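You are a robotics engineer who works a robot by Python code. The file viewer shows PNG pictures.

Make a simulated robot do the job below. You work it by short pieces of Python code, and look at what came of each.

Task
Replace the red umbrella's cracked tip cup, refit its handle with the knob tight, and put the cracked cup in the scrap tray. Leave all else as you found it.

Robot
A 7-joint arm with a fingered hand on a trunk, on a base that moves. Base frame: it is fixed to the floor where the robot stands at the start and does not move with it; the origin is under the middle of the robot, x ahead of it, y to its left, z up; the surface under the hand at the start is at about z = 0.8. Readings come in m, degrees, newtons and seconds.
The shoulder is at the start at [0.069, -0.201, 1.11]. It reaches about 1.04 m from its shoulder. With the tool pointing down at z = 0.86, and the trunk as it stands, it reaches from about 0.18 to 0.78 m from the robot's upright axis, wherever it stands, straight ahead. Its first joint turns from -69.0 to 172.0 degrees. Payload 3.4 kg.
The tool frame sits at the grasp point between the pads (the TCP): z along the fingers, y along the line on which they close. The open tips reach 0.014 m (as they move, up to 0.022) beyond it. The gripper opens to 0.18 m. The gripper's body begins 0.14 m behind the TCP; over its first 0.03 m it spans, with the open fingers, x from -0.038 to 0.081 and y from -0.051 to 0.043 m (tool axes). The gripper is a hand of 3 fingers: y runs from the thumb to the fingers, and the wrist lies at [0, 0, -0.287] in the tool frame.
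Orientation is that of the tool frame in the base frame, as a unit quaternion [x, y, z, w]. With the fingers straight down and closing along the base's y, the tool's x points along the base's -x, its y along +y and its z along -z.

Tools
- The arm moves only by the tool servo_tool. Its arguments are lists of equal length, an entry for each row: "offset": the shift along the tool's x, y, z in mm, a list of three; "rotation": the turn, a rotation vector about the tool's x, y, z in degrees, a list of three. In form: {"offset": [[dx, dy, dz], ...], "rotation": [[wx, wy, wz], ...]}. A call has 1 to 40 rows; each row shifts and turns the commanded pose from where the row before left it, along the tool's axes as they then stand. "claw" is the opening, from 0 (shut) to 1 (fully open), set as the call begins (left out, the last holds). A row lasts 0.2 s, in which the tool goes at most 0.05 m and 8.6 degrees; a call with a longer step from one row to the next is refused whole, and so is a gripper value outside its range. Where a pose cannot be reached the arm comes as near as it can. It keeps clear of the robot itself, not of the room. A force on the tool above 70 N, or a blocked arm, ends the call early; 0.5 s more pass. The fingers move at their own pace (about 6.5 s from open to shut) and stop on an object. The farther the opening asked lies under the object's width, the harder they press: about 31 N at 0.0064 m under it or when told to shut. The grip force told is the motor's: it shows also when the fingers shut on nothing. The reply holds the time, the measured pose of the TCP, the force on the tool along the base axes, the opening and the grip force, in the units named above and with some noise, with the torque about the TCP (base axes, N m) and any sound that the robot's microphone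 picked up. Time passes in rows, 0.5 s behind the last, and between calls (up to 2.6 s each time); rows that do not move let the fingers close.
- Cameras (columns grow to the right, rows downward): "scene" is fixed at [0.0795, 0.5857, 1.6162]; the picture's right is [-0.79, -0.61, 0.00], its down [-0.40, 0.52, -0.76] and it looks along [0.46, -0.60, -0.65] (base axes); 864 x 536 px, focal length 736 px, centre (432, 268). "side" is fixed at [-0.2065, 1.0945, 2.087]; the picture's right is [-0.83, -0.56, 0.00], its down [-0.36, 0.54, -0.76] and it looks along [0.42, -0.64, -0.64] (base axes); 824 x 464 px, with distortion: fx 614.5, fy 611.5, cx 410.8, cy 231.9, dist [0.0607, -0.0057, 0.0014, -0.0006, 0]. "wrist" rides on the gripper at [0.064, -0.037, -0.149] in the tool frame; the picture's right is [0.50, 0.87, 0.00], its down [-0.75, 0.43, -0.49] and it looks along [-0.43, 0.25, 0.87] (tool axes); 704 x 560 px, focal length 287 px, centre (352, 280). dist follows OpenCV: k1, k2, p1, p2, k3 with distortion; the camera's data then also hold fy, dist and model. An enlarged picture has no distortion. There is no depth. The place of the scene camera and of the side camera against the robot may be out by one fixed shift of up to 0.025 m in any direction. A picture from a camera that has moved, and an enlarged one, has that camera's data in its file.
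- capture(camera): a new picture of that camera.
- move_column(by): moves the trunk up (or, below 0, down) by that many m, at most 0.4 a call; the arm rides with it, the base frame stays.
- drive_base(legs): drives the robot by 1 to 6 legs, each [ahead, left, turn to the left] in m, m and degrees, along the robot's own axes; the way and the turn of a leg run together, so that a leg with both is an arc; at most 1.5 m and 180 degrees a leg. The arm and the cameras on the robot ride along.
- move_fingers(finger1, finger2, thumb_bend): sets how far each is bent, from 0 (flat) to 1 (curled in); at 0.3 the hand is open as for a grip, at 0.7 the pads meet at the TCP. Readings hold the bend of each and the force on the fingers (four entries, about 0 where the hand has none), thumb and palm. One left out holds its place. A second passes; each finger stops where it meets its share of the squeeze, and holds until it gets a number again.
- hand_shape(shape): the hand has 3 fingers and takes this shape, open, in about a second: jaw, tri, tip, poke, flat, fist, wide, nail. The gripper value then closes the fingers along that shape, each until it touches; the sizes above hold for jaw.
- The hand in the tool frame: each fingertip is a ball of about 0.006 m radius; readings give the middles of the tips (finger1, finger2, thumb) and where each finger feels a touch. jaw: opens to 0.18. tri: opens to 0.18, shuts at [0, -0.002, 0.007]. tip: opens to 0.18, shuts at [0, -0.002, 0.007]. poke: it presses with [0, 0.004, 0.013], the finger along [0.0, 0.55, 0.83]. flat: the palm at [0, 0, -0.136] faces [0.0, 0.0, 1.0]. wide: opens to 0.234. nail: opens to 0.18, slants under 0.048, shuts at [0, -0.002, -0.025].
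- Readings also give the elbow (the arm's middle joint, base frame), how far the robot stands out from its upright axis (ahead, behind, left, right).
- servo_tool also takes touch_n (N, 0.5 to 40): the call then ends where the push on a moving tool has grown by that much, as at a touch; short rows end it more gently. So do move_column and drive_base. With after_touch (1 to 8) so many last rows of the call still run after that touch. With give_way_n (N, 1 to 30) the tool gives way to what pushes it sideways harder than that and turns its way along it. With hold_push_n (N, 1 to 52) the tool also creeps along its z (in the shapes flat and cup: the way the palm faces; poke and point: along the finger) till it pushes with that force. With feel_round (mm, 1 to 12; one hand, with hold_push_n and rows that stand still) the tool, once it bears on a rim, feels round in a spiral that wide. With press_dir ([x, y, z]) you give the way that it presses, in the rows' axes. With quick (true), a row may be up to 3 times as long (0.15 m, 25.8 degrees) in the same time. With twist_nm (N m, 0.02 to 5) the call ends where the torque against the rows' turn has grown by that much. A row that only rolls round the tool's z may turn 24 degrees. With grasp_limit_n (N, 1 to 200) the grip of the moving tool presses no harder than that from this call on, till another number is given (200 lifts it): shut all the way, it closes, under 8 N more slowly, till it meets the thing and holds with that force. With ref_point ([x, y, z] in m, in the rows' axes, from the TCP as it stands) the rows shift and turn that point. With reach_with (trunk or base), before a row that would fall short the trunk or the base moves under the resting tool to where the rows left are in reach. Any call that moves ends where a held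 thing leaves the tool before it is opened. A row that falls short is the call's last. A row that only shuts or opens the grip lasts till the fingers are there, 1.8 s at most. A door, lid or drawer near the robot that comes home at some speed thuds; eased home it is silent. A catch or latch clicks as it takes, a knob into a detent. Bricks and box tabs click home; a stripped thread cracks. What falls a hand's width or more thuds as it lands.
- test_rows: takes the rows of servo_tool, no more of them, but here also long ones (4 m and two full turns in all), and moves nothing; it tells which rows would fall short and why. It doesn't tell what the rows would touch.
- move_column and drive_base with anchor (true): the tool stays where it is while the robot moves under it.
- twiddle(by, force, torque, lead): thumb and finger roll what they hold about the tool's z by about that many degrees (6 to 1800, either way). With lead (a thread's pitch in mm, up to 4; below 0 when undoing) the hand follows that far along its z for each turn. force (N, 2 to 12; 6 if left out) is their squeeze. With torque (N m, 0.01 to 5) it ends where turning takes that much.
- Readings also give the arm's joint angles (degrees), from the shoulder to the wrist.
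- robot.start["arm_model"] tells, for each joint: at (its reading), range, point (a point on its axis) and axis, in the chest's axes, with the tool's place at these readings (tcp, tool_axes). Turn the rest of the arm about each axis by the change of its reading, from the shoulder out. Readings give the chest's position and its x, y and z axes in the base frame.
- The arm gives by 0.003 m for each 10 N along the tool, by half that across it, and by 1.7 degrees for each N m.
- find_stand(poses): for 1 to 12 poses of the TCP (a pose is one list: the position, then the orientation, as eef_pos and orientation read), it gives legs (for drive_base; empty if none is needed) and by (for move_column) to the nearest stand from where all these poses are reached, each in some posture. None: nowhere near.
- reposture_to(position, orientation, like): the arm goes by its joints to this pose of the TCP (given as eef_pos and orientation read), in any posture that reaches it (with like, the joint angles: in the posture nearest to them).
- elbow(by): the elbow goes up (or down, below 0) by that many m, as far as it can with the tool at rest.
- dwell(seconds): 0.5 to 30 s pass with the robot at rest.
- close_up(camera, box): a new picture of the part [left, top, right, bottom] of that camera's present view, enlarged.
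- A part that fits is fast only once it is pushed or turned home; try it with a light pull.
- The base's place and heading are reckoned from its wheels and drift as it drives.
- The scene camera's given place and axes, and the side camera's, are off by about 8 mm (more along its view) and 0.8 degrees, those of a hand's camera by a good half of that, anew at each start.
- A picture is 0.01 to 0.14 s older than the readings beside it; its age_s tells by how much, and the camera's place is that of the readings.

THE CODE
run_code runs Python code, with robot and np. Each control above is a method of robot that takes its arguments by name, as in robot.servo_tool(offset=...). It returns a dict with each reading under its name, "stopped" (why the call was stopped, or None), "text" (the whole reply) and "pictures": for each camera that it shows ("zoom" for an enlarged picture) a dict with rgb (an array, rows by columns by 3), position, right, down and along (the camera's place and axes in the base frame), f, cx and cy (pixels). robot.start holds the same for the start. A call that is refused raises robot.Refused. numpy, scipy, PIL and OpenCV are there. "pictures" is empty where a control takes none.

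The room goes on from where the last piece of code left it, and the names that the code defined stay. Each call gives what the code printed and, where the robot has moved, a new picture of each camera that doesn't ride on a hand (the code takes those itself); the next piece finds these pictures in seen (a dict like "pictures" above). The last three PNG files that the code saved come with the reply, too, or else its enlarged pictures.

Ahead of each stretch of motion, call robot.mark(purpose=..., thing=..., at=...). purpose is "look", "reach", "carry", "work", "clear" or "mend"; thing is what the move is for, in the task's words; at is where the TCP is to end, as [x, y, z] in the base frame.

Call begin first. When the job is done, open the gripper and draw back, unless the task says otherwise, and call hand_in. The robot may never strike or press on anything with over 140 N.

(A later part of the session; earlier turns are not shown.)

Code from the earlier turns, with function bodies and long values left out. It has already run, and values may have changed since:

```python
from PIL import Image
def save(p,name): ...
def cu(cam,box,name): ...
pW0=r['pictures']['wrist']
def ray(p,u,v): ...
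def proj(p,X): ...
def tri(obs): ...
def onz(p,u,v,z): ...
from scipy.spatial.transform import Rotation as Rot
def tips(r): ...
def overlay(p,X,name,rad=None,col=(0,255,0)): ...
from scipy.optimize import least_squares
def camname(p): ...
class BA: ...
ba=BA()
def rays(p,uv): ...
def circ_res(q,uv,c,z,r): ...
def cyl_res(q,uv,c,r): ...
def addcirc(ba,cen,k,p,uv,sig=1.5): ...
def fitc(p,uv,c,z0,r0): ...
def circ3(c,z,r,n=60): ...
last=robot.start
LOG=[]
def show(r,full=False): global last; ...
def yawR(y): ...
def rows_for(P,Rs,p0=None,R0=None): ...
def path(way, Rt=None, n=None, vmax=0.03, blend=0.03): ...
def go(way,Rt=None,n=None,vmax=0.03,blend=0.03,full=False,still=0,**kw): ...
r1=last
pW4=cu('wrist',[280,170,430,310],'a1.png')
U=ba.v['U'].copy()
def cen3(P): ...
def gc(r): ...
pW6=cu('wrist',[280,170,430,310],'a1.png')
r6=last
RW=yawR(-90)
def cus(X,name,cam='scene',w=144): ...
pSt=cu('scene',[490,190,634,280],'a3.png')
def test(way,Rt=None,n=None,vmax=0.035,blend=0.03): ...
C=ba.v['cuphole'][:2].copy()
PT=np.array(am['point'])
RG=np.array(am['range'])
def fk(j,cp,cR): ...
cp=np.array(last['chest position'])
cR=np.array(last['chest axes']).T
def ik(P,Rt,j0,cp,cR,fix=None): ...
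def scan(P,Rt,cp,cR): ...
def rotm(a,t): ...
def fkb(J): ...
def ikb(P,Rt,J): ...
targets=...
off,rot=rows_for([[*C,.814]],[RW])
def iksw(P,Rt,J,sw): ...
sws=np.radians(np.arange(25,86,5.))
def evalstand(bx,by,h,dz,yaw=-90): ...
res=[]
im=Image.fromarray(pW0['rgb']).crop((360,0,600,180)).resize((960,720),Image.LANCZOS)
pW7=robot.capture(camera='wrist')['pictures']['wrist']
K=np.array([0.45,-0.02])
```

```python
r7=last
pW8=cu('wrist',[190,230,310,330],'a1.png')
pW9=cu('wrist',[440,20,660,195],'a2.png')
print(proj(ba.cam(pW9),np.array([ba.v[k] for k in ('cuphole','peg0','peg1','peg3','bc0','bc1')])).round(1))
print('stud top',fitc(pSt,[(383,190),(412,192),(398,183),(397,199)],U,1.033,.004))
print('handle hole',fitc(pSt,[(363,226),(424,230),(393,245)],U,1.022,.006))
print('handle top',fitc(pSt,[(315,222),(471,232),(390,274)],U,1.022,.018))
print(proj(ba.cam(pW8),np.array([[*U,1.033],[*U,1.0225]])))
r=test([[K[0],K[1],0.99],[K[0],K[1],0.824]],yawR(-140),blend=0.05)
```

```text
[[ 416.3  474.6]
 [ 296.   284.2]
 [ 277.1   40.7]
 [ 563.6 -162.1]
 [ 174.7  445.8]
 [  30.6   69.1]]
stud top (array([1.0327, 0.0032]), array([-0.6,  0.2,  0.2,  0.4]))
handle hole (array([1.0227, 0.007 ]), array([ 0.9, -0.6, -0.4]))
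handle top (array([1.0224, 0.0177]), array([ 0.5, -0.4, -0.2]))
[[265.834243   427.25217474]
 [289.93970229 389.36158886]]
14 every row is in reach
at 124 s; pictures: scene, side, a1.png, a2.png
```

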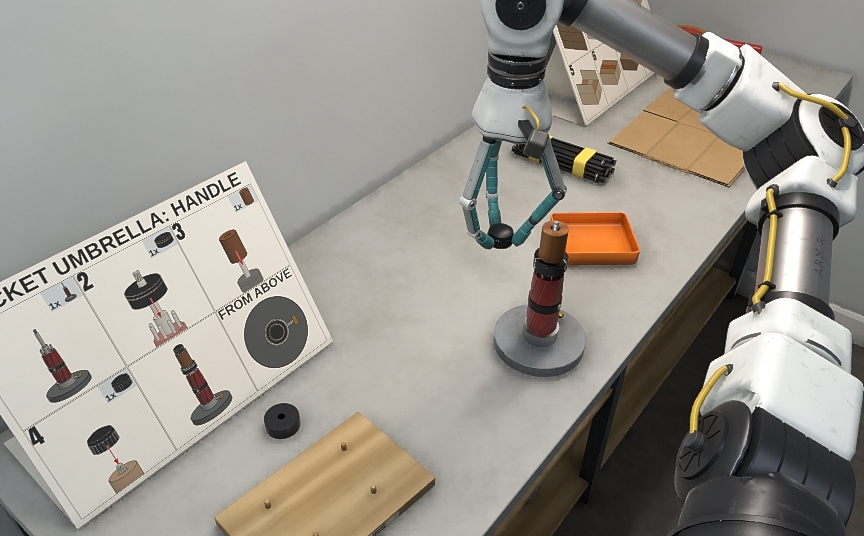

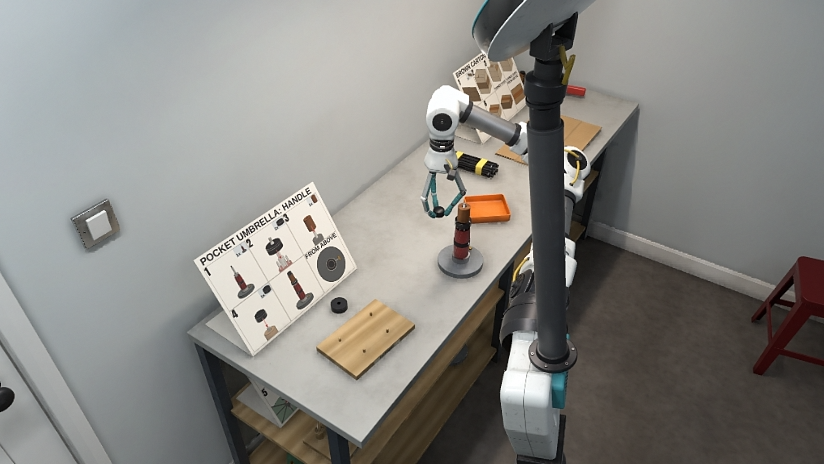

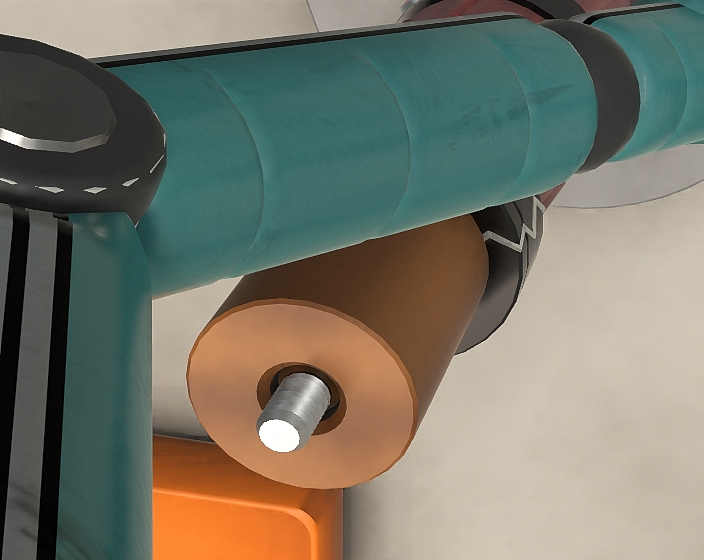

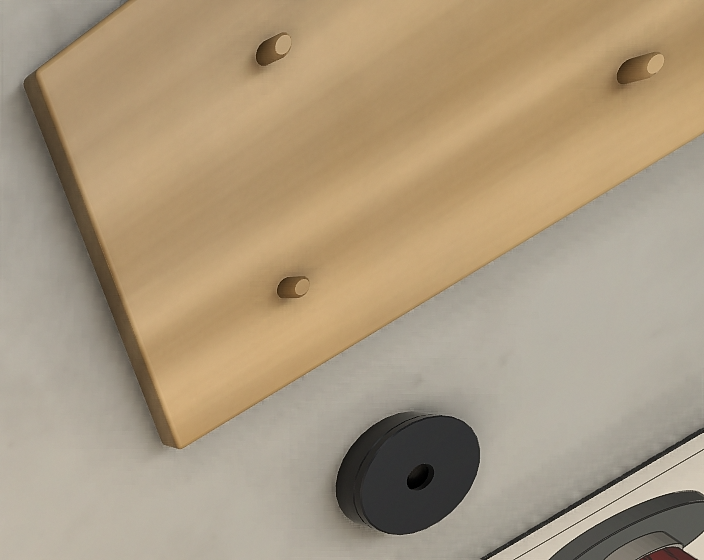

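```python
def go(way,Rt=None,n=None,vmax=0.035,blend=0.03,full=False,still=0,**kw):
    off,rot=path(way,Rt,n,vmax,blend)
    t=robot.test_rows(offset=off,rotation=rot)
    if 'would fall short' in t: raise RuntimeError(t['text'])
    off+=[[0,0,0]]*still;rot+=[[0,0,0]]*still
    return show(robot.servo_tool(offset=off,rotation=rot,**kw),full)
robot.mark(purpose='carry',thing='knob',at=[K[0],K[1],0.814])
r=go([[K[0],K[1],0.99],[K[0],K[1],0.824]],yawR(-140),n=16,blend=0.05)
r=show(robot.servo_tool(offset=[[0,0,1.2]]*13,rotation=[[0,0,0]]*13,touch_n=2),True);gc(r)
p=cu('wrist',[280,170,430,310],'a1.png')
p=cus([K[0],K[1],0.82],'a2.png')
```

```text
t 127.9 stop None pos [0.4499, -0.0195, 0.8245] q [0.939, 0.343, 0.0, -0.002] F [0.9, 0.2, -0.4] T [0.05, -0.02, 0.0] w 0.0275 gf 6.6 ff [6.9, 6.7, 0.0, 0.0, 5.3, 0.0] tips [[0.0173, 0.01, 0.0071], [-0.0179, 0.0097, 0.0076], [-0.0003, -0.0185, 0.007]] j [35.4, 107.4, -37.6, 115.1, -80.2, 74.0, -98.0]
  extra {'touch': [[0.0121, 0.0102, 0.0072], [-0.0145, 0.0087, 0.0071], [-0.0005, -0.0152, 0.008]], "joints allow a turn about the tool's z of": [300.0, -70.0]}
time: 130.5
eef_pos: [0.4503, -0.021, 0.8156]
orientation: [0.939, 0.343, 0.0, -0.002]
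force: [-0.2, -0.2, 1.8]
ft_torque: [0.01, -0.01, 0.0]
grip_width: 0.0285
grasp_force: 8.2
shape: tip
bend: [0.64, 0.64, 0.64]
finger forces: [7.5, 7.7, 0.0, 0.0, 6.7, 0.1]
fingertips: [[0.0173, 0.01, 0.0071], [-0.0179, 0.0097, 0.0076], [-0.0004, -0.0184, 0.0072]]
touch: [[0.0123, 0.0096, 0.007], [-0.0142, 0.0093, 0.0063], [0.0005, -0.0135, 0.0071]]
joint angles: [34.8, 106.7, -38.2, 115.0, -81.1, 73.2, -97.8]
elbow: [0.1775, -0.2261, 1.2043]
joints allow a turn about the tool's z of: [310.0, -70.0]
trunk travel left (down, up): [-0.219, 0.323]
robot x, y, heading: [-0.0487, 0.3073, 17.3]
stands out: [0.447, 0.271, 0.263, 0.654]
chest position: [0.004, 0.3157, 1.1131]
chest axes: [[0.9401, 0.2981, -0.1656], [-0.3013, 0.9535, 0.0059], [0.1596, 0.0443, 0.9862]]
stopped in row 11: the force on the tool changed by as much as was asked; the commanded pose now lies on the row's line, as far along as the tool got
  grip centre [ 0.4509 -0.022 ] r 0.0196 in tool [-0.0002  0.0012] tip z 0.8083
at 130 s; pictures: scene, side, a1.png, a2.png
```

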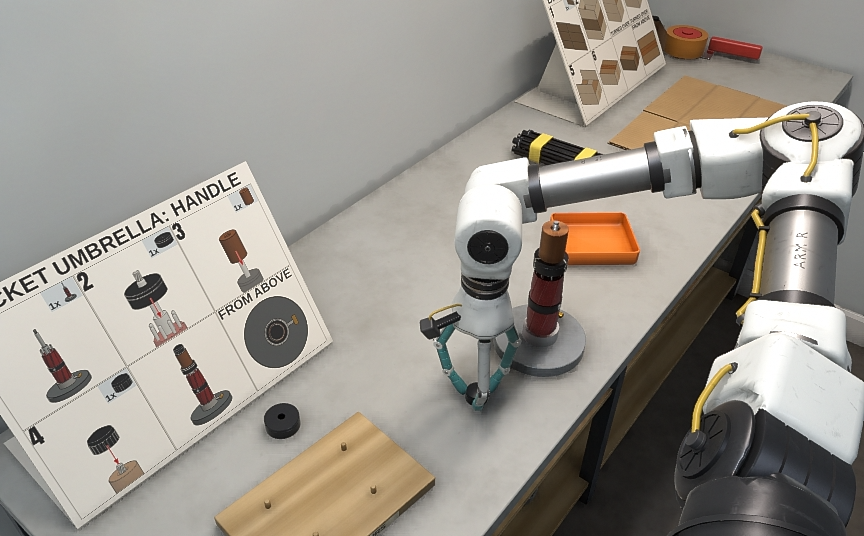

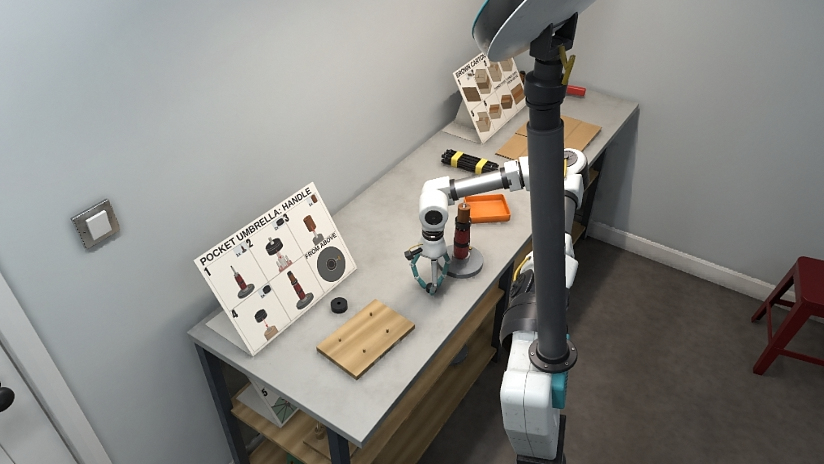

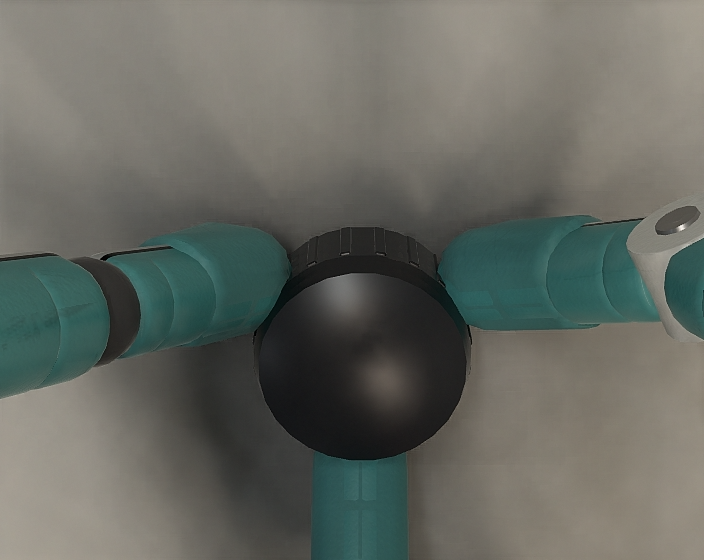

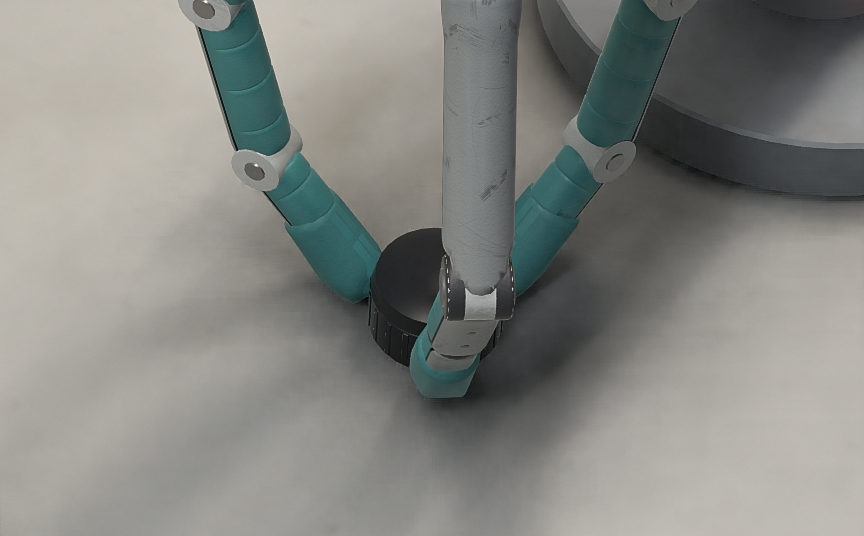

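```python
Kpos=np.array([0.4508,-0.0215,0.8158])
ba.add('odo',[0]*6,[.005,.005,.001,.002,.002,.01])
pW8['pose_id']='odo';pW9['pose_id']='odo'
ba.pt('cuphole',[(pW9,420,476.5)],1);ba.pt('peg0',[(pW9,302,286)],1);ba.pt('peg1',[(pW9,283.5,44)],1);ba.pt('peg2',[(pW9,655,63)],1);ba.pt('bc0',[(pW9,180,447)],2);ba.pt('bc1',[(pW9,37,72)],2)
ba.pt('stud',[(pSt,397.5,191),(pW8,279,435)],1.5)
ba.res.append(('axis2',lambda v,C:(v['stud'][:2]-v['U'])/0.0003))
ba.add('htop',[1.0224,.0177])
addcirc(ba,'U','htop',pSt,[(315,222),(471,232),(390,274)],2)
addcirc(ba,'U','htop',pW8,[(189,375),(414,410),(285,303),(330,488)],3)
ba.solve(False)
for k in ('U','odo','stud','htop','cuphole','wrist'):print(k,ba.v[k].round(4),ba.sd[k].round(4))
def w2r(X):
    # first-stand coordinates -> the robot's present reckoning
    o=ba.v['odo'];c=np.array(pW8['position']);return c+Rot.from_rotvec(o[3:]).inv().apply(np.array(X)-c-o[:3])
U2=w2r([0.4378,-0.1717,1.02])[:2];C2=w2r(ba.v['cuphole'])[:2];print(U2,C2)
robot.mark(purpose='clear',thing='knob',at=[K[0],K[1],0.86])
r=show(robot.servo_tool(offset=[[0,0,0]],rotation=[[0,0,0]],claw=0.28))
RU=yawR(-210)
robot.mark(purpose='reach',thing='handle',at=[U2[0],U2[1],1.015])
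r=go([[K[0],K[1],1.10],[U2[0],U2[1],1.10],[U2[0],U2[1],1.06]],RU,n=22,blend=[0.07,0.035])
pH=cu('wrist',[280,170,430,310],'a1.png')
pH2=cu('scene',[490,190,634,280],'a2.png')
pKs=cus([K[0],K[1],0.82],'a3.png')
```

```text
U [ 0.438  -0.1713] [0.0003 0.0003]
odo [-0.0022 -0.0007 -0.0005 -0.     -0.0003 -0.0006] [0.0008 0.0011 0.0007 0.0018 0.0017 0.0014]
stud [ 0.438  -0.1713  1.0328] [0.0004 0.0004 0.0007]
htop [1.0226 0.0176] [0.0007 0.0002]
cuphole [0.6342 0.1823 0.8167] [0.0015 0.0018 0.0017]
wrist [ 0.0003  0.004  -0.0017  0.0009 -0.0106 -0.0043] [0.0004 0.0004 0.0011 0.0013 0.0015 0.0031]
[ 0.43999262 -0.17095134] [0.63608201 0.18314478]
t 131.8 stop None pos [0.4506, -0.0184, 0.8148] q [0.939, 0.343, 0.0, -0.002] F [0.1, -0.1, -0.3] T [0.01, 0.0, -0.02] w 0.0512 gf 0.0 ff [0.0, 0.1, 0.1, 0.0, 0.0, 0.0] tips [[0.0268, 0.0157, 0.0073], [-0.0269, 0.0164, 0.0069], [0.0, -0.031, 0.0071]] j [34.8, 106.7, -38.1, 115.1, -81.1, 73.2, -97.6]
  extra {'mean force': [-0.05, -0.14, 0.71], "joints allow a turn about the tool's z of": [310.0, -70.0]}
t 136.7 stop None pos [0.4394, -0.1709, 1.0602] q [0.966, -0.26, -0.002, 0.0] F [-0.2, -0.1, 0.3] T [-0.02, -0.01, 0.03] w 0.0515 gf 0.0 ff [0.0, 0.2, 0.0, 0.1, 0.1, 0.0] tips [[0.0268, 0.0157, 0.0073], [-0.0269, 0.0164, 0.0069], [0.0, -0.031, 0.0071]] j [44.6, 125.2, -32.4, 91.0, -61.9, 96.8, -59.6]
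  extra {"joints allow a turn about the tool's z of": [250.0, -110.0]}
at 137 s; pictures: scene, side, a1.png, a2.png, a3.png
```

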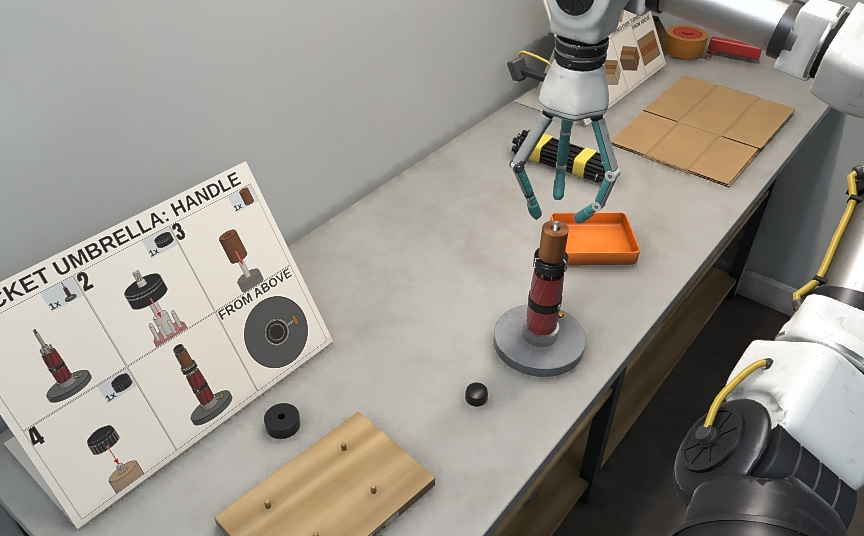

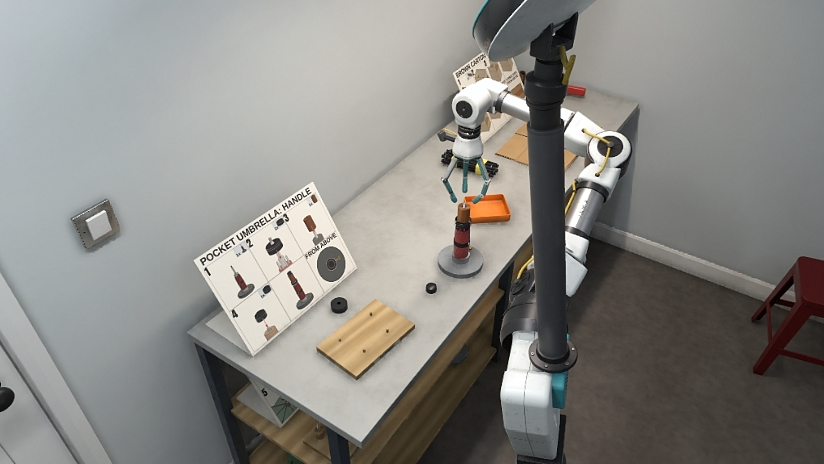

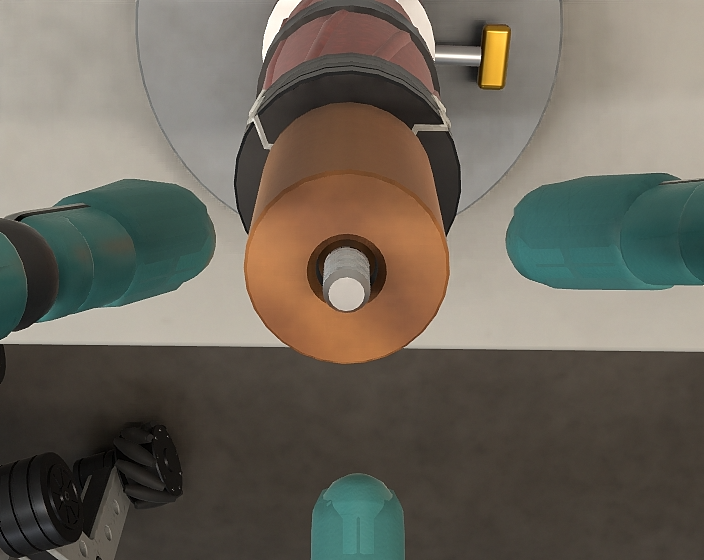

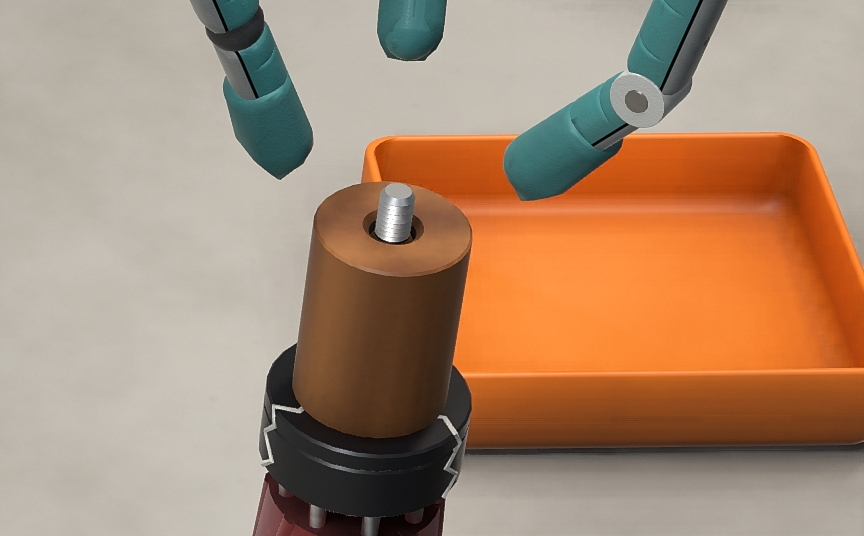

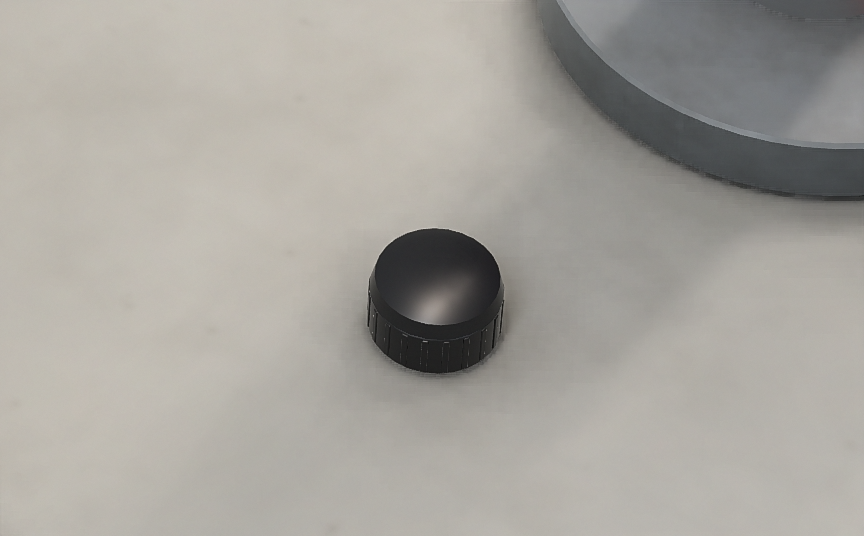

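```python
def intool(p,r):
    R=Rot.from_quat(r['orientation']).inv();return R.apply(p['position']-np.array(r['eef_pos'])),R.apply(np.array([p['right'],p['down'],p['along']]))
L=[intool(p,r) for p,r in [(pW0,robot.start),(pW4,r1),(pW6,r6),(pW8,r7),(pH,last)]]
for a,b in L:print(a.round(4),b[2].round(4))
cpos=np.mean([a for a,b in L],0);cax=np.mean([b for a,b in L],0)
def tcam(p):
    q={k:v for k,v in p.items() if k!='pose_id'};q.update(position=cpos,right=cax[0],down=cax[1],along=cax[2]);return ba.cam(q)
def fitfree(q,uv,r,z0,c0=(0,0),z=None):
    if z is None: s=least_squares(lambda x:circ_res(q,uv,x[:2],x[2],r),[c0[0],c0[1],z0],x_scale=.001)
    else: s=least_squares(lambda x:circ_res(q,uv,x[:2],z,x[2]),[c0[0],c0[1],r],x_scale=.001)
    return s.x.round(4),np.round(s.fun,1)
s=onz(tcam(pH),346.5,294,0.027);print('stud tool',s.round(4),'base',(np.array(last['eef_pos'])+RU.apply(s)).round(4))
print(fitfree(tcam(pH),[(248,265),(446,272),(347,174),(347,362)],0.0176,0.037))
print(onz(ba.cam(pH),346.5,294,1.0333))
```

```text
[ 0.0633 -0.0382 -0.1491] [-0.4255  0.2483  0.8703]
[ 0.0637 -0.0391 -0.1487] [-0.4248  0.2481  0.8705]
[ 0.0643 -0.0373 -0.1491] [-0.4277  0.2449  0.8701]
[ 0.0625 -0.0356 -0.1483] [-0.4266  0.2465  0.8701]
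[ 0.0644 -0.0364 -0.1498] [-0.4253  0.2468  0.8707]
stud tool [-0.0024  0.0002  0.027 ] base [ 0.4372 -0.1698  1.0332]
(array([-0.0032,  0.0007,  0.0396]), array([-0.3, -0.3,  0.3,  0.3]))
[ 0.4371659  -0.17106572  1.0333    ]
at 137 s; pictures: none, as the robot has not moved
```

```python
cpos=np.array([0.0639,-0.0369,-0.149]);al=np.array([-0.4265,0.2462,0.8703]);al/=np.linalg.norm(al);rt_=np.array([.5,np.sqrt(3)/2,0]);cax=np.array([rt_,np.cross(al,rt_),al])
def posefrom(p):
    Rc=np.stack([p['right'],p['down'],p['along']],1);R=Rot.from_matrix(Rc@cax);return np.array(p['position'])-R.apply(cpos),R
for p,r in [(pW0,robot.start),(pW4,r1),(pW6,r6),(pW8,r7),(pH,last)]:
    a,b=posefrom(p);print(a.round(4),b.as_quat().round(4),r['eef_pos'],r['orientation'])
robot.mark(purpose='reach',thing='handle',at=[0.438,-0.171,1.012])
a,b=posefrom(pH);last=dict(last);last['eef_pos']=a;last['orientation']=b.as_quat()
r=go([[0.438,-0.171,1.04],[0.438,-0.171,1.012]],RU,n=7,claw=0.25)
p=cu('wrist',[280,170,430,330],'a3.png');print(posefrom(p)[0].round(4));pHa=p
r=show(robot.servo_tool(offset=[[0,0,0]]*3,rotation=[[0,0,0]]*3,claw=0,grasp_limit_n=15));gc(r)
pHg=cu('wrist',[280,170,430,330],'a1.png');print(posefrom(pHg)[0].round(4))
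p=cu('scene',[490,190,634,280],'a2.png')
```

```text
[ 0.3933 -0.2078  1.1274] [ 1.0e-04  1.0e+00  1.2e-03 -1.6e-03] [0.3929, -0.2069, 1.1273] [0.0, 1.0, 0.0, -0.001]
[ 0.4359 -0.1732  1.0735] [-4.0e-04  1.0e+00  1.9e-03 -1.8e-03] [0.436, -0.1713, 1.0739] [0.0, 1.0, 0.001, -0.001]
[ 0.4372 -0.1711  1.0407] [ 0.9852  0.1712  0.0011 -0.0057] [0.4373, -0.1718, 1.0406] [0.985, 0.171, 0.002, -0.005]
[ 0.4518 -0.0488  1.0823] [5.764e-01 8.172e-01 2.200e-03 2.000e-04] [0.4501, -0.0479, 1.083] [0.576, 0.817, 0.002, 0.0]
[ 0.4397 -0.1718  1.0609] [ 9.656e-01 -2.601e-01 -1.400e-03  6.000e-04] [0.4394, -0.1709, 1.0602] [0.966, -0.26, -0.002, 0.0]
t 138.5 stop None pos [0.4385, -0.1705, 1.0101] q [0.965, -0.261, 0.003, 0.001] F [0.6, -0.1, -0.2] T [0.05, 0.01, 0.01] w 0.0431 gf 0.1 ff [0.0, 0.0, 0.0, 0.0, 0.1, 0.0] tips [[0.0236, 0.0148, 0.0076], [-0.0238, 0.0146, 0.0073], [-0.0007, -0.0289, 0.0082]] j [48.5, 123.9, -39.7, 95.9, -64.5, 91.1, -57.9]
  extra {"joints allow a turn about the tool's z of": [250.0, -120.0]}
[ 0.4391 -0.1718  1.0098]
t 139.9 stop None pos [0.4384, -0.1702, 1.0096] q [0.965, -0.261, 0.003, 0.001] F [-0.5, 0.8, -1.2] T [0.0, 0.04, 0.01] w 0.0306 gf 10.3 ff [10.0, 9.5, 0.1, 0.0, 11.2, 0.1] tips [[0.0185, 0.0112, 0.0067], [-0.0191, 0.0113, 0.0072], [-0.0002, -0.0206, 0.0074]] j [48.5, 123.9, -39.7, 96.0, -64.5, 91.1, -57.9]
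  extra {'mean force': [0.09, 0.31, 0.17], 'touch': [[0.0151, 0.0087, 0.0072], [-0.0153, 0.0086, 0.0072], [0.0008, -0.0178, 0.0071]], "joints allow a turn about the tool's z of": [250.0, -120.0]}
  grip centre [ 0.4377 -0.1708] r 0.0215 in tool [-0.0003  0.0009] tip z 1.0025
[ 0.439  -0.1715  1.0094]
at 140 s; pictures: scene, side, a3.png, a1.png, a2.png
```

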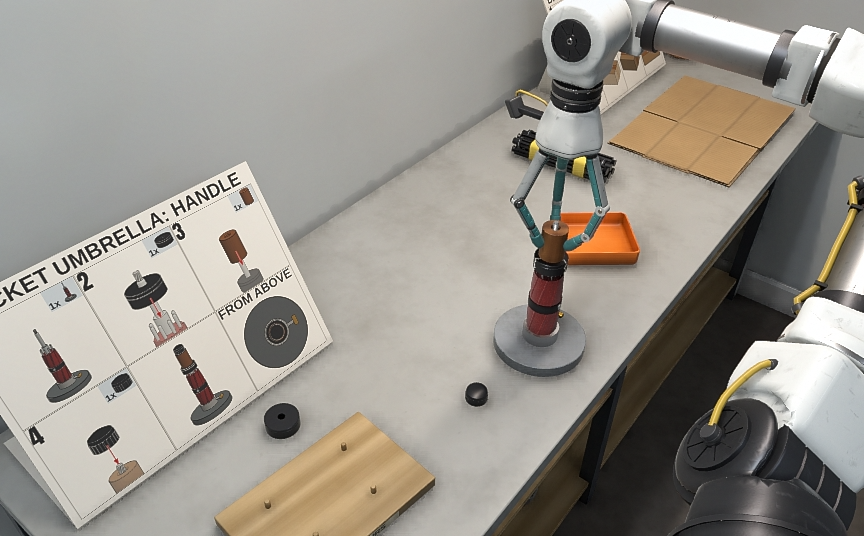

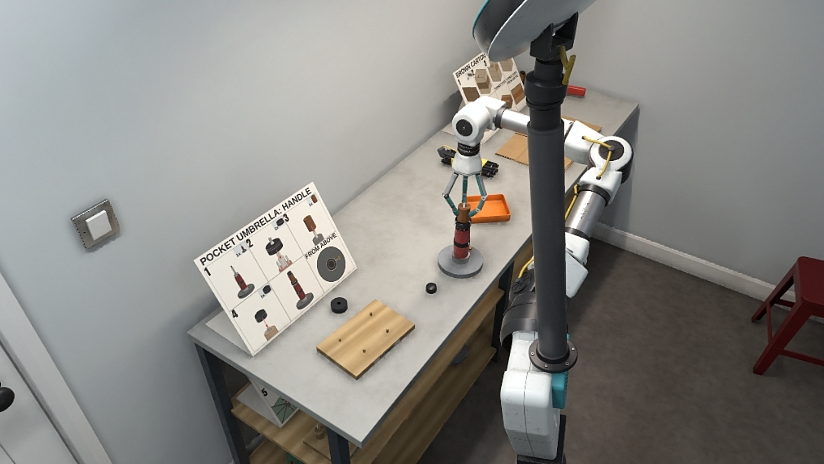

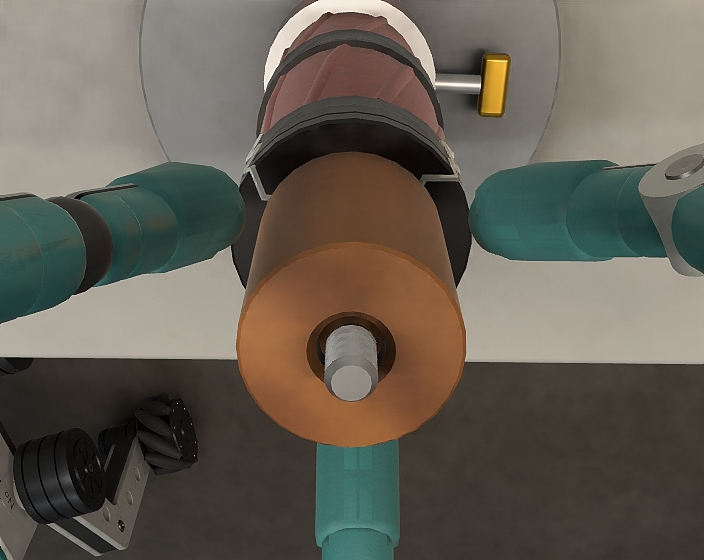

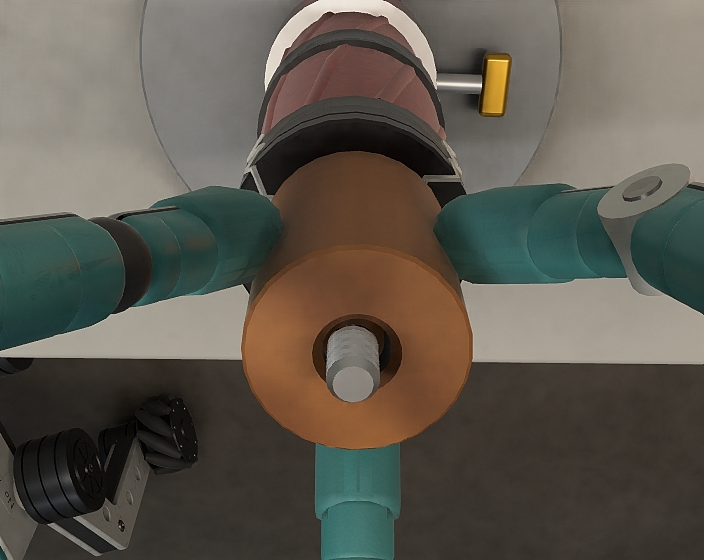

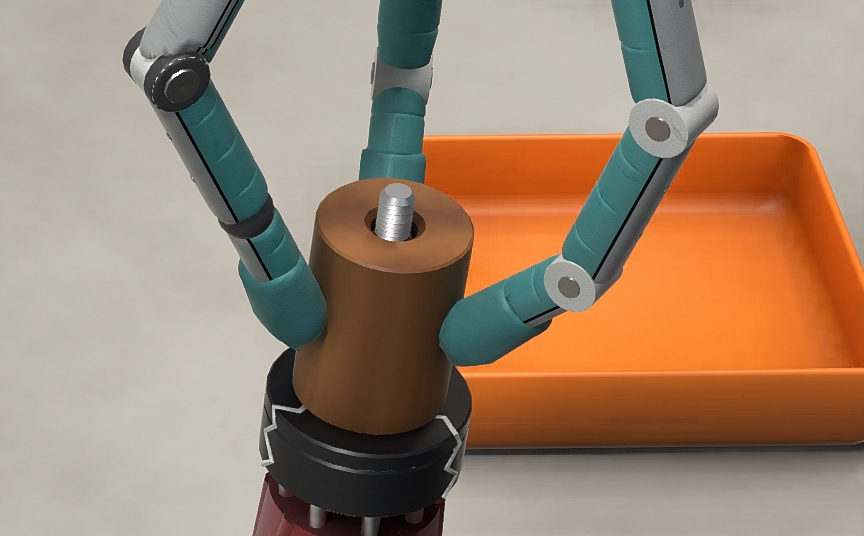

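```python
def sync():
    # average the two independent pose readings
    global last
    p=robot.capture(camera='wrist')['pictures']['wrist'];a,b=posefrom(p)
    last=dict(last);last['eef_pos']=(a+np.array(LOG[-1]['eef_pos']))/2;last['orientation']=b.as_quat();return p
sync();p0=np.array(last['eef_pos'])
U2=np.array([0.438,-0.170]);H=np.array([0.56,-0.06])
robot.mark(purpose='carry',thing='handle',at=[H[0],H[1],0.835])
r=go([[p0[0],p0[1]+0.0008,1.115],[H[0],H[1],1.115],[H[0],H[1],0.842]],RU,n=28,blend=[0.03,0.06])
r=show(robot.servo_tool(offset=[[0,0,1.2]]*11,rotation=[[0,0,0]]*11,touch_n=2));gc(r)
p=cu('wrist',[280,170,430,330],'a1.png');print(posefrom(p)[0].round(4))
p=cus([H[0],H[1],0.83],'a2.png')
```

```text
t 146.0 stop None pos [0.5575, -0.0581, 0.8446] q [0.966, -0.257, 0.0, -0.001] F [-0.7, 0.0, -0.9] T [-0.04, -0.01, 0.0] w 0.0317 gf 10.4 ff [10.8, 9.5, 0.1, 0.0, 11.6, 0.1] tips [[0.0176, 0.01, 0.0071], [-0.0177, 0.0119, 0.0071], [0.0004, -0.0214, 0.0077]] j [-0.9, 114.8, -11.1, 93.7, -65.5, 67.8, -43.9]
  extra {'touch': [[0.0152, 0.0075, 0.0074], [-0.0146, 0.0092, 0.0069], [0.0009, -0.0176, 0.0068]], "joints allow a turn about the tool's z of": [250.0, -130.0]}
t 148.6 stop stopped in row 11: the force on the tool changed by as much as was asked; the commanded pose now lies on the row's line, as far along as the tool got pos [0.5587, -0.059, 0.8343] q [0.966, -0.257, 0.0, -0.001] F [0.3, 0.6, -0.5] T [-0.01, 0.01, 0.02] w 0.0324 gf 12.1 ff [11.3, 10.4, 0.0, 0.1, 12.6, 0.0] tips [[0.0176, 0.01, 0.0071], [-0.0182, 0.0101, 0.0073], [0.0004, -0.0214, 0.0077]] j [-2.2, 114.3, -10.7, 93.6, -66.1, 66.9, -43.7]
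  extra {'touch': [[0.0149, 0.0068, 0.008], [-0.0144, 0.0078, 0.0075], [0.0009, -0.0174, 0.0066]], "joints allow a turn about the tool's z of": [250.0, -130.0], 'stopped in row 11': "the force on the tool changed by as much as was asked; the commanded pose now lies on the row's line, as far along as the tool got"}
  grip centre [ 0.5587 -0.0583] r 0.0208 in tool [-0.0003 -0.0006] tip z 0.8269
[ 0.558  -0.0585  0.8337]
at 149 s; pictures: scene, side, a1.png, a2.png
```

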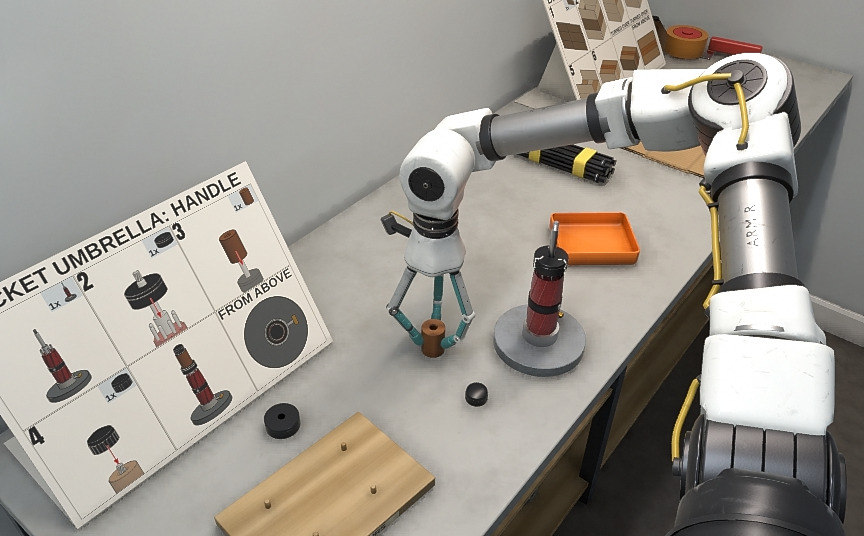

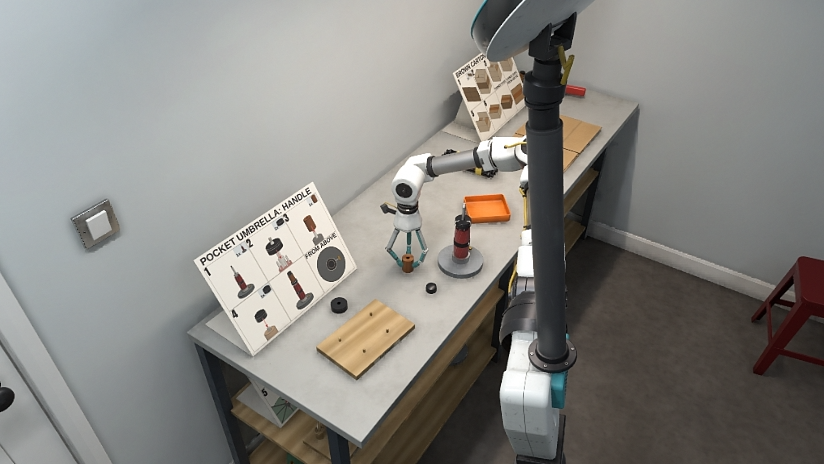

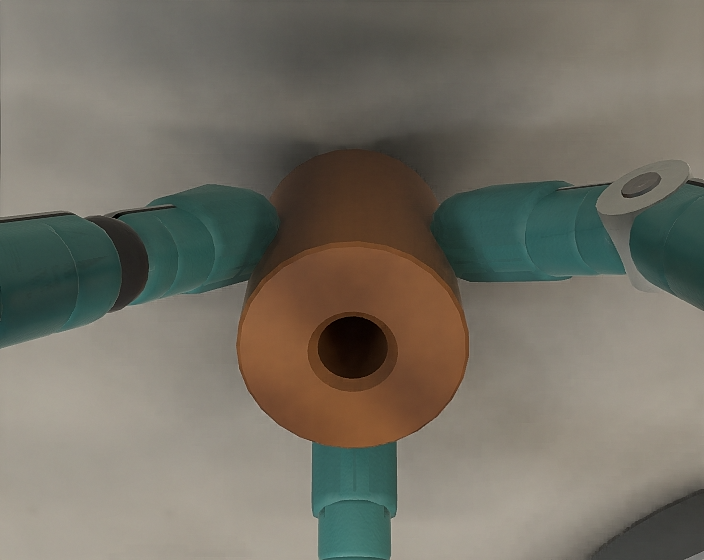

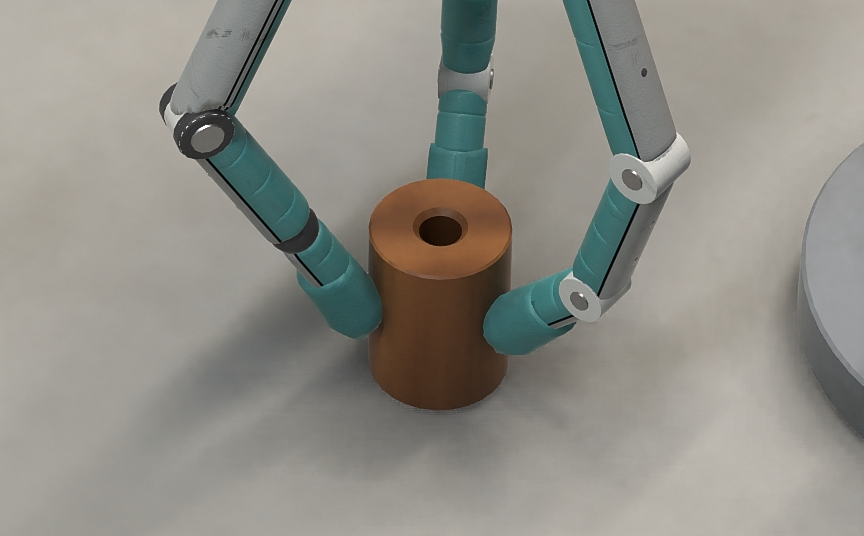

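```python
Hpos=np.array([0.5584,-0.0584,0.834])
pBare=cu('scene',[490,205,634,295],'a3.png')
robot.mark(purpose='clear',thing='handle',at=[H[0],H[1],0.89])
r=show(robot.servo_tool(offset=[[0,0,0]],rotation=[[0,0,0]],claw=0.335))
sync();p0=np.array(last['eef_pos'])
robot.mark(purpose='reach',thing='cracked tip cup',at=[U2[0],U2[1],0.9725])
r=go([[p0[0],p0[1],1.10],[U2[0],U2[1],1.10],[U2[0],U2[1],0.9725]],RU,n=25,blend=[0.07,0.04])
pCa=cu('wrist',[280,170,430,370],'a1.png');print(posefrom(pCa)[0].round(4))
p=cu('scene',[490,205,634,295],'a2.png')
```

```text
t 149.9 stop None pos [0.5579, -0.0588, 0.8323] q [0.966, -0.257, 0.0, -0.001] F [-0.4, -0.8, 0.2] T [0.0, -0.02, -0.02] w 0.0605 gf 0.1 ff [0.0, 0.1, 0.1, 0.1, 0.0, 0.0] tips [[0.0307, 0.018, 0.0073], [-0.0312, 0.017, 0.0067], [-0.0001, -0.037, 0.0068]] j [-2.2, 114.2, -10.9, 93.8, -66.1, 66.8, -43.6]
  extra {'mean force': [0.07, 0.3, 0.28], "joints allow a turn about the tool's z of": [250.0, -130.0]}
t 155.3 stop None pos [0.438, -0.1699, 0.9747] q [0.966, -0.257, 0.0, -0.001] F [-0.2, 0.0, -0.3] T [0.01, 0.03, -0.02] w 0.0606 gf 0.0 ff [0.0, 0.0, 0.0, 0.0, 0.0, 0.0] tips [[0.0307, 0.018, 0.0073], [-0.0312, 0.017, 0.0067], [-0.0001, -0.037, 0.0068]] j [50.8, 122.1, -44.7, 98.2, -66.8, 87.9, -57.2]
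  extra {"joints allow a turn about the tool's z of": [250.0, -120.0]}
[ 0.4381 -0.1709  0.9735]
at 155 s; pictures: scene, side, a3.png, a1.png, a2.png
```

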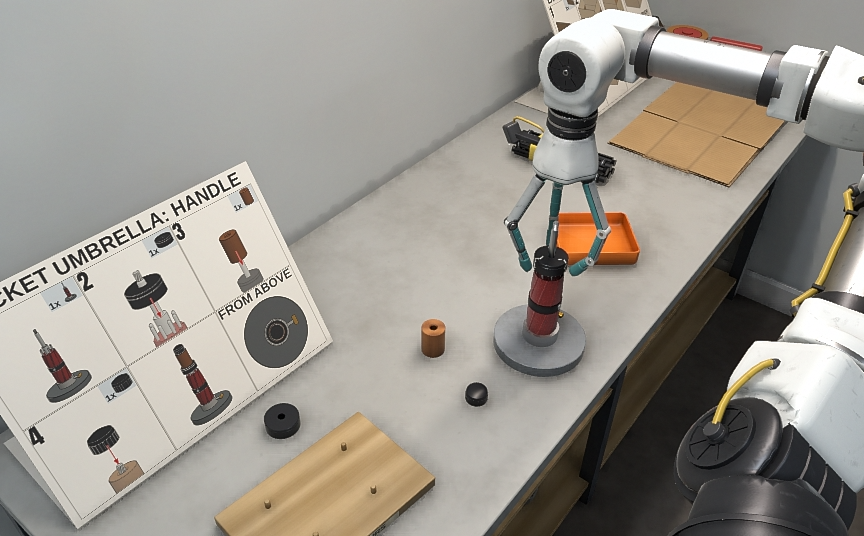

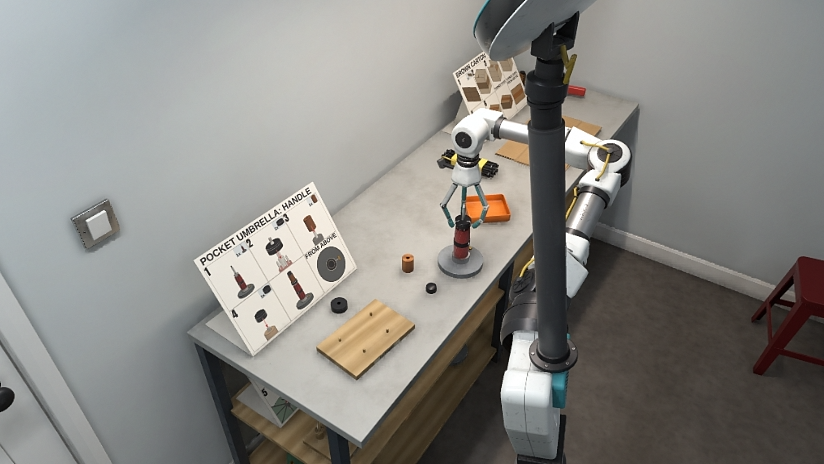

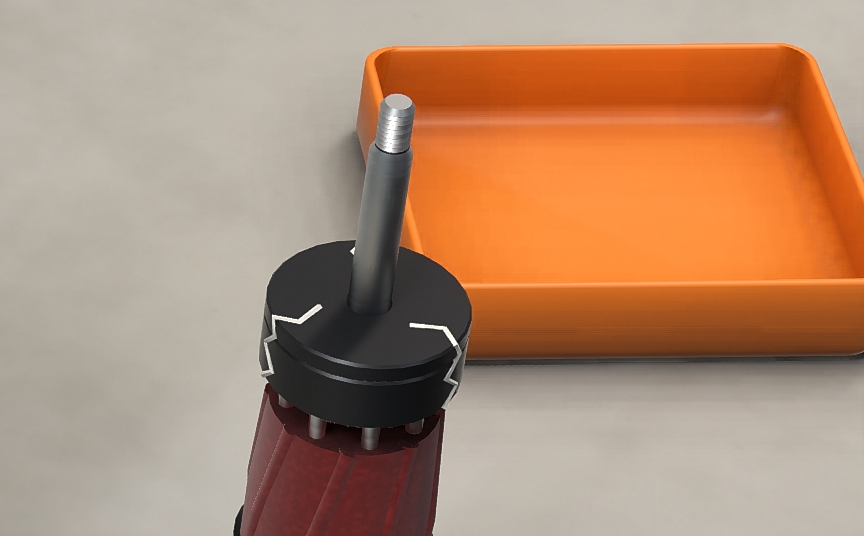

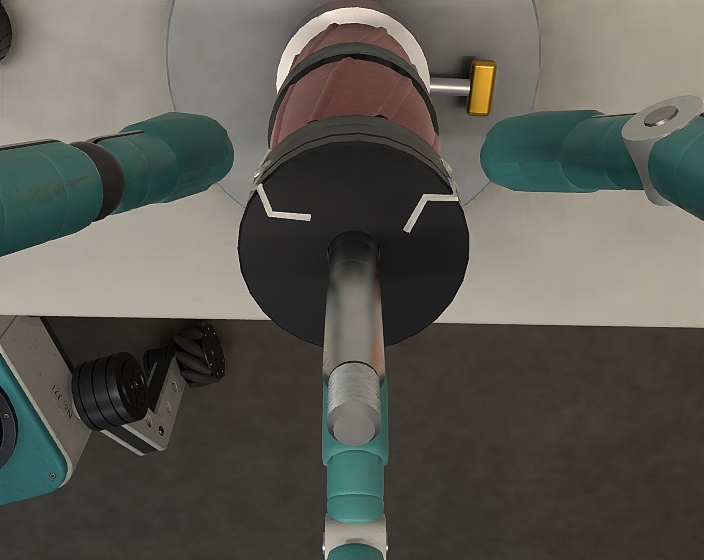

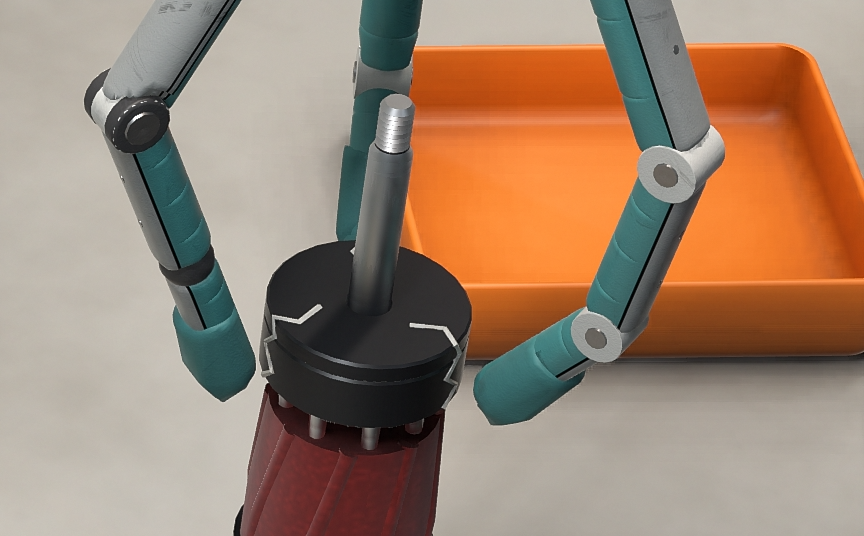

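```python
robot.mark(purpose='work',thing='cracked tip cup',at=[U2[0],U2[1],0.99])
r=show(robot.servo_tool(offset=[[-0.2,-0.3,1.5]]+[[0,0,0]]*5,rotation=[[0,0,0]]*6,claw=0,grasp_limit_n=15));gc(r)
pCg=cu('wrist',[280,170,430,370],'a3.png');print(posefrom(pCg)[0].round(4))
assert r['grasp_force']>5
r=show(robot.servo_tool(offset=[[0,0,-2],[0,0,-3],[0,0,-4],[0,0,-5],[0,0,-5]],rotation=[[0,0,0]]*5,touch_n=10));gc(r)
p=cu('wrist',[280,170,430,370],'a1.png');print(posefrom(p)[0].round(4));pCg2=p
p=cu('scene',[490,205,634,295],'a2.png')
```

```text
t 156.9 stop None pos [0.4382, -0.1688, 0.9735] q [0.966, -0.257, 0.0, -0.001] F [-0.2, 1.1, -0.5] T [-0.01, -0.02, 0.0] w 0.0443 gf 14.8 ff [13.7, 13.1, 0.0, 0.1, 15.3, 0.0] tips [[0.0233, 0.0143, 0.0073], [-0.0228, 0.0142, 0.0067], [-0.0004, -0.0256, 0.0066]] j [50.7, 122.0, -44.7, 98.1, -66.9, 87.8, -57.1]
  extra {'mean force': [0.05, 0.48, -0.03], 'touch': [[0.0198, 0.0122, 0.0079], [-0.0195, 0.0118, 0.0068], [0.0012, -0.0229, 0.0061]], "joints allow a turn about the tool's z of": [250.0, -120.0]}
  grip centre [ 0.438  -0.1698] r 0.0266 in tool [0.0003 0.001 ] tip z 0.9666
[ 0.4395 -0.1712  0.9734]
t 158.5 stop None pos [0.4392, -0.1707, 0.9929] q [0.966, -0.257, 0.0, -0.001] F [-0.2, 1.5, -1.1] T [-0.01, 0.01, -0.02] w 0.0441 gf 15.6 ff [13.5, 13.0, 0.0, 0.1, 15.5, 0.0] tips [[0.0233, 0.0143, 0.0073], [-0.0228, 0.0142, 0.0067], [-0.0004, -0.0256, 0.0066]] j [49.9, 122.5, -42.0, 96.8, -66.0, 90.1, -57.6]
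  extra {'touch': [[0.0191, 0.0106, 0.007], [-0.0206, 0.012, 0.0069], [0.0016, -0.0223, 0.0057]], "joints allow a turn about the tool's z of": [250.0, -120.0]}
  grip centre [ 0.439  -0.1717] r 0.0266 in tool [0.0003 0.001 ] tip z 0.986
[ 0.4387 -0.172   0.993 ]
at 159 s; pictures: scene, side, a3.png, a1.png, a2.png
```

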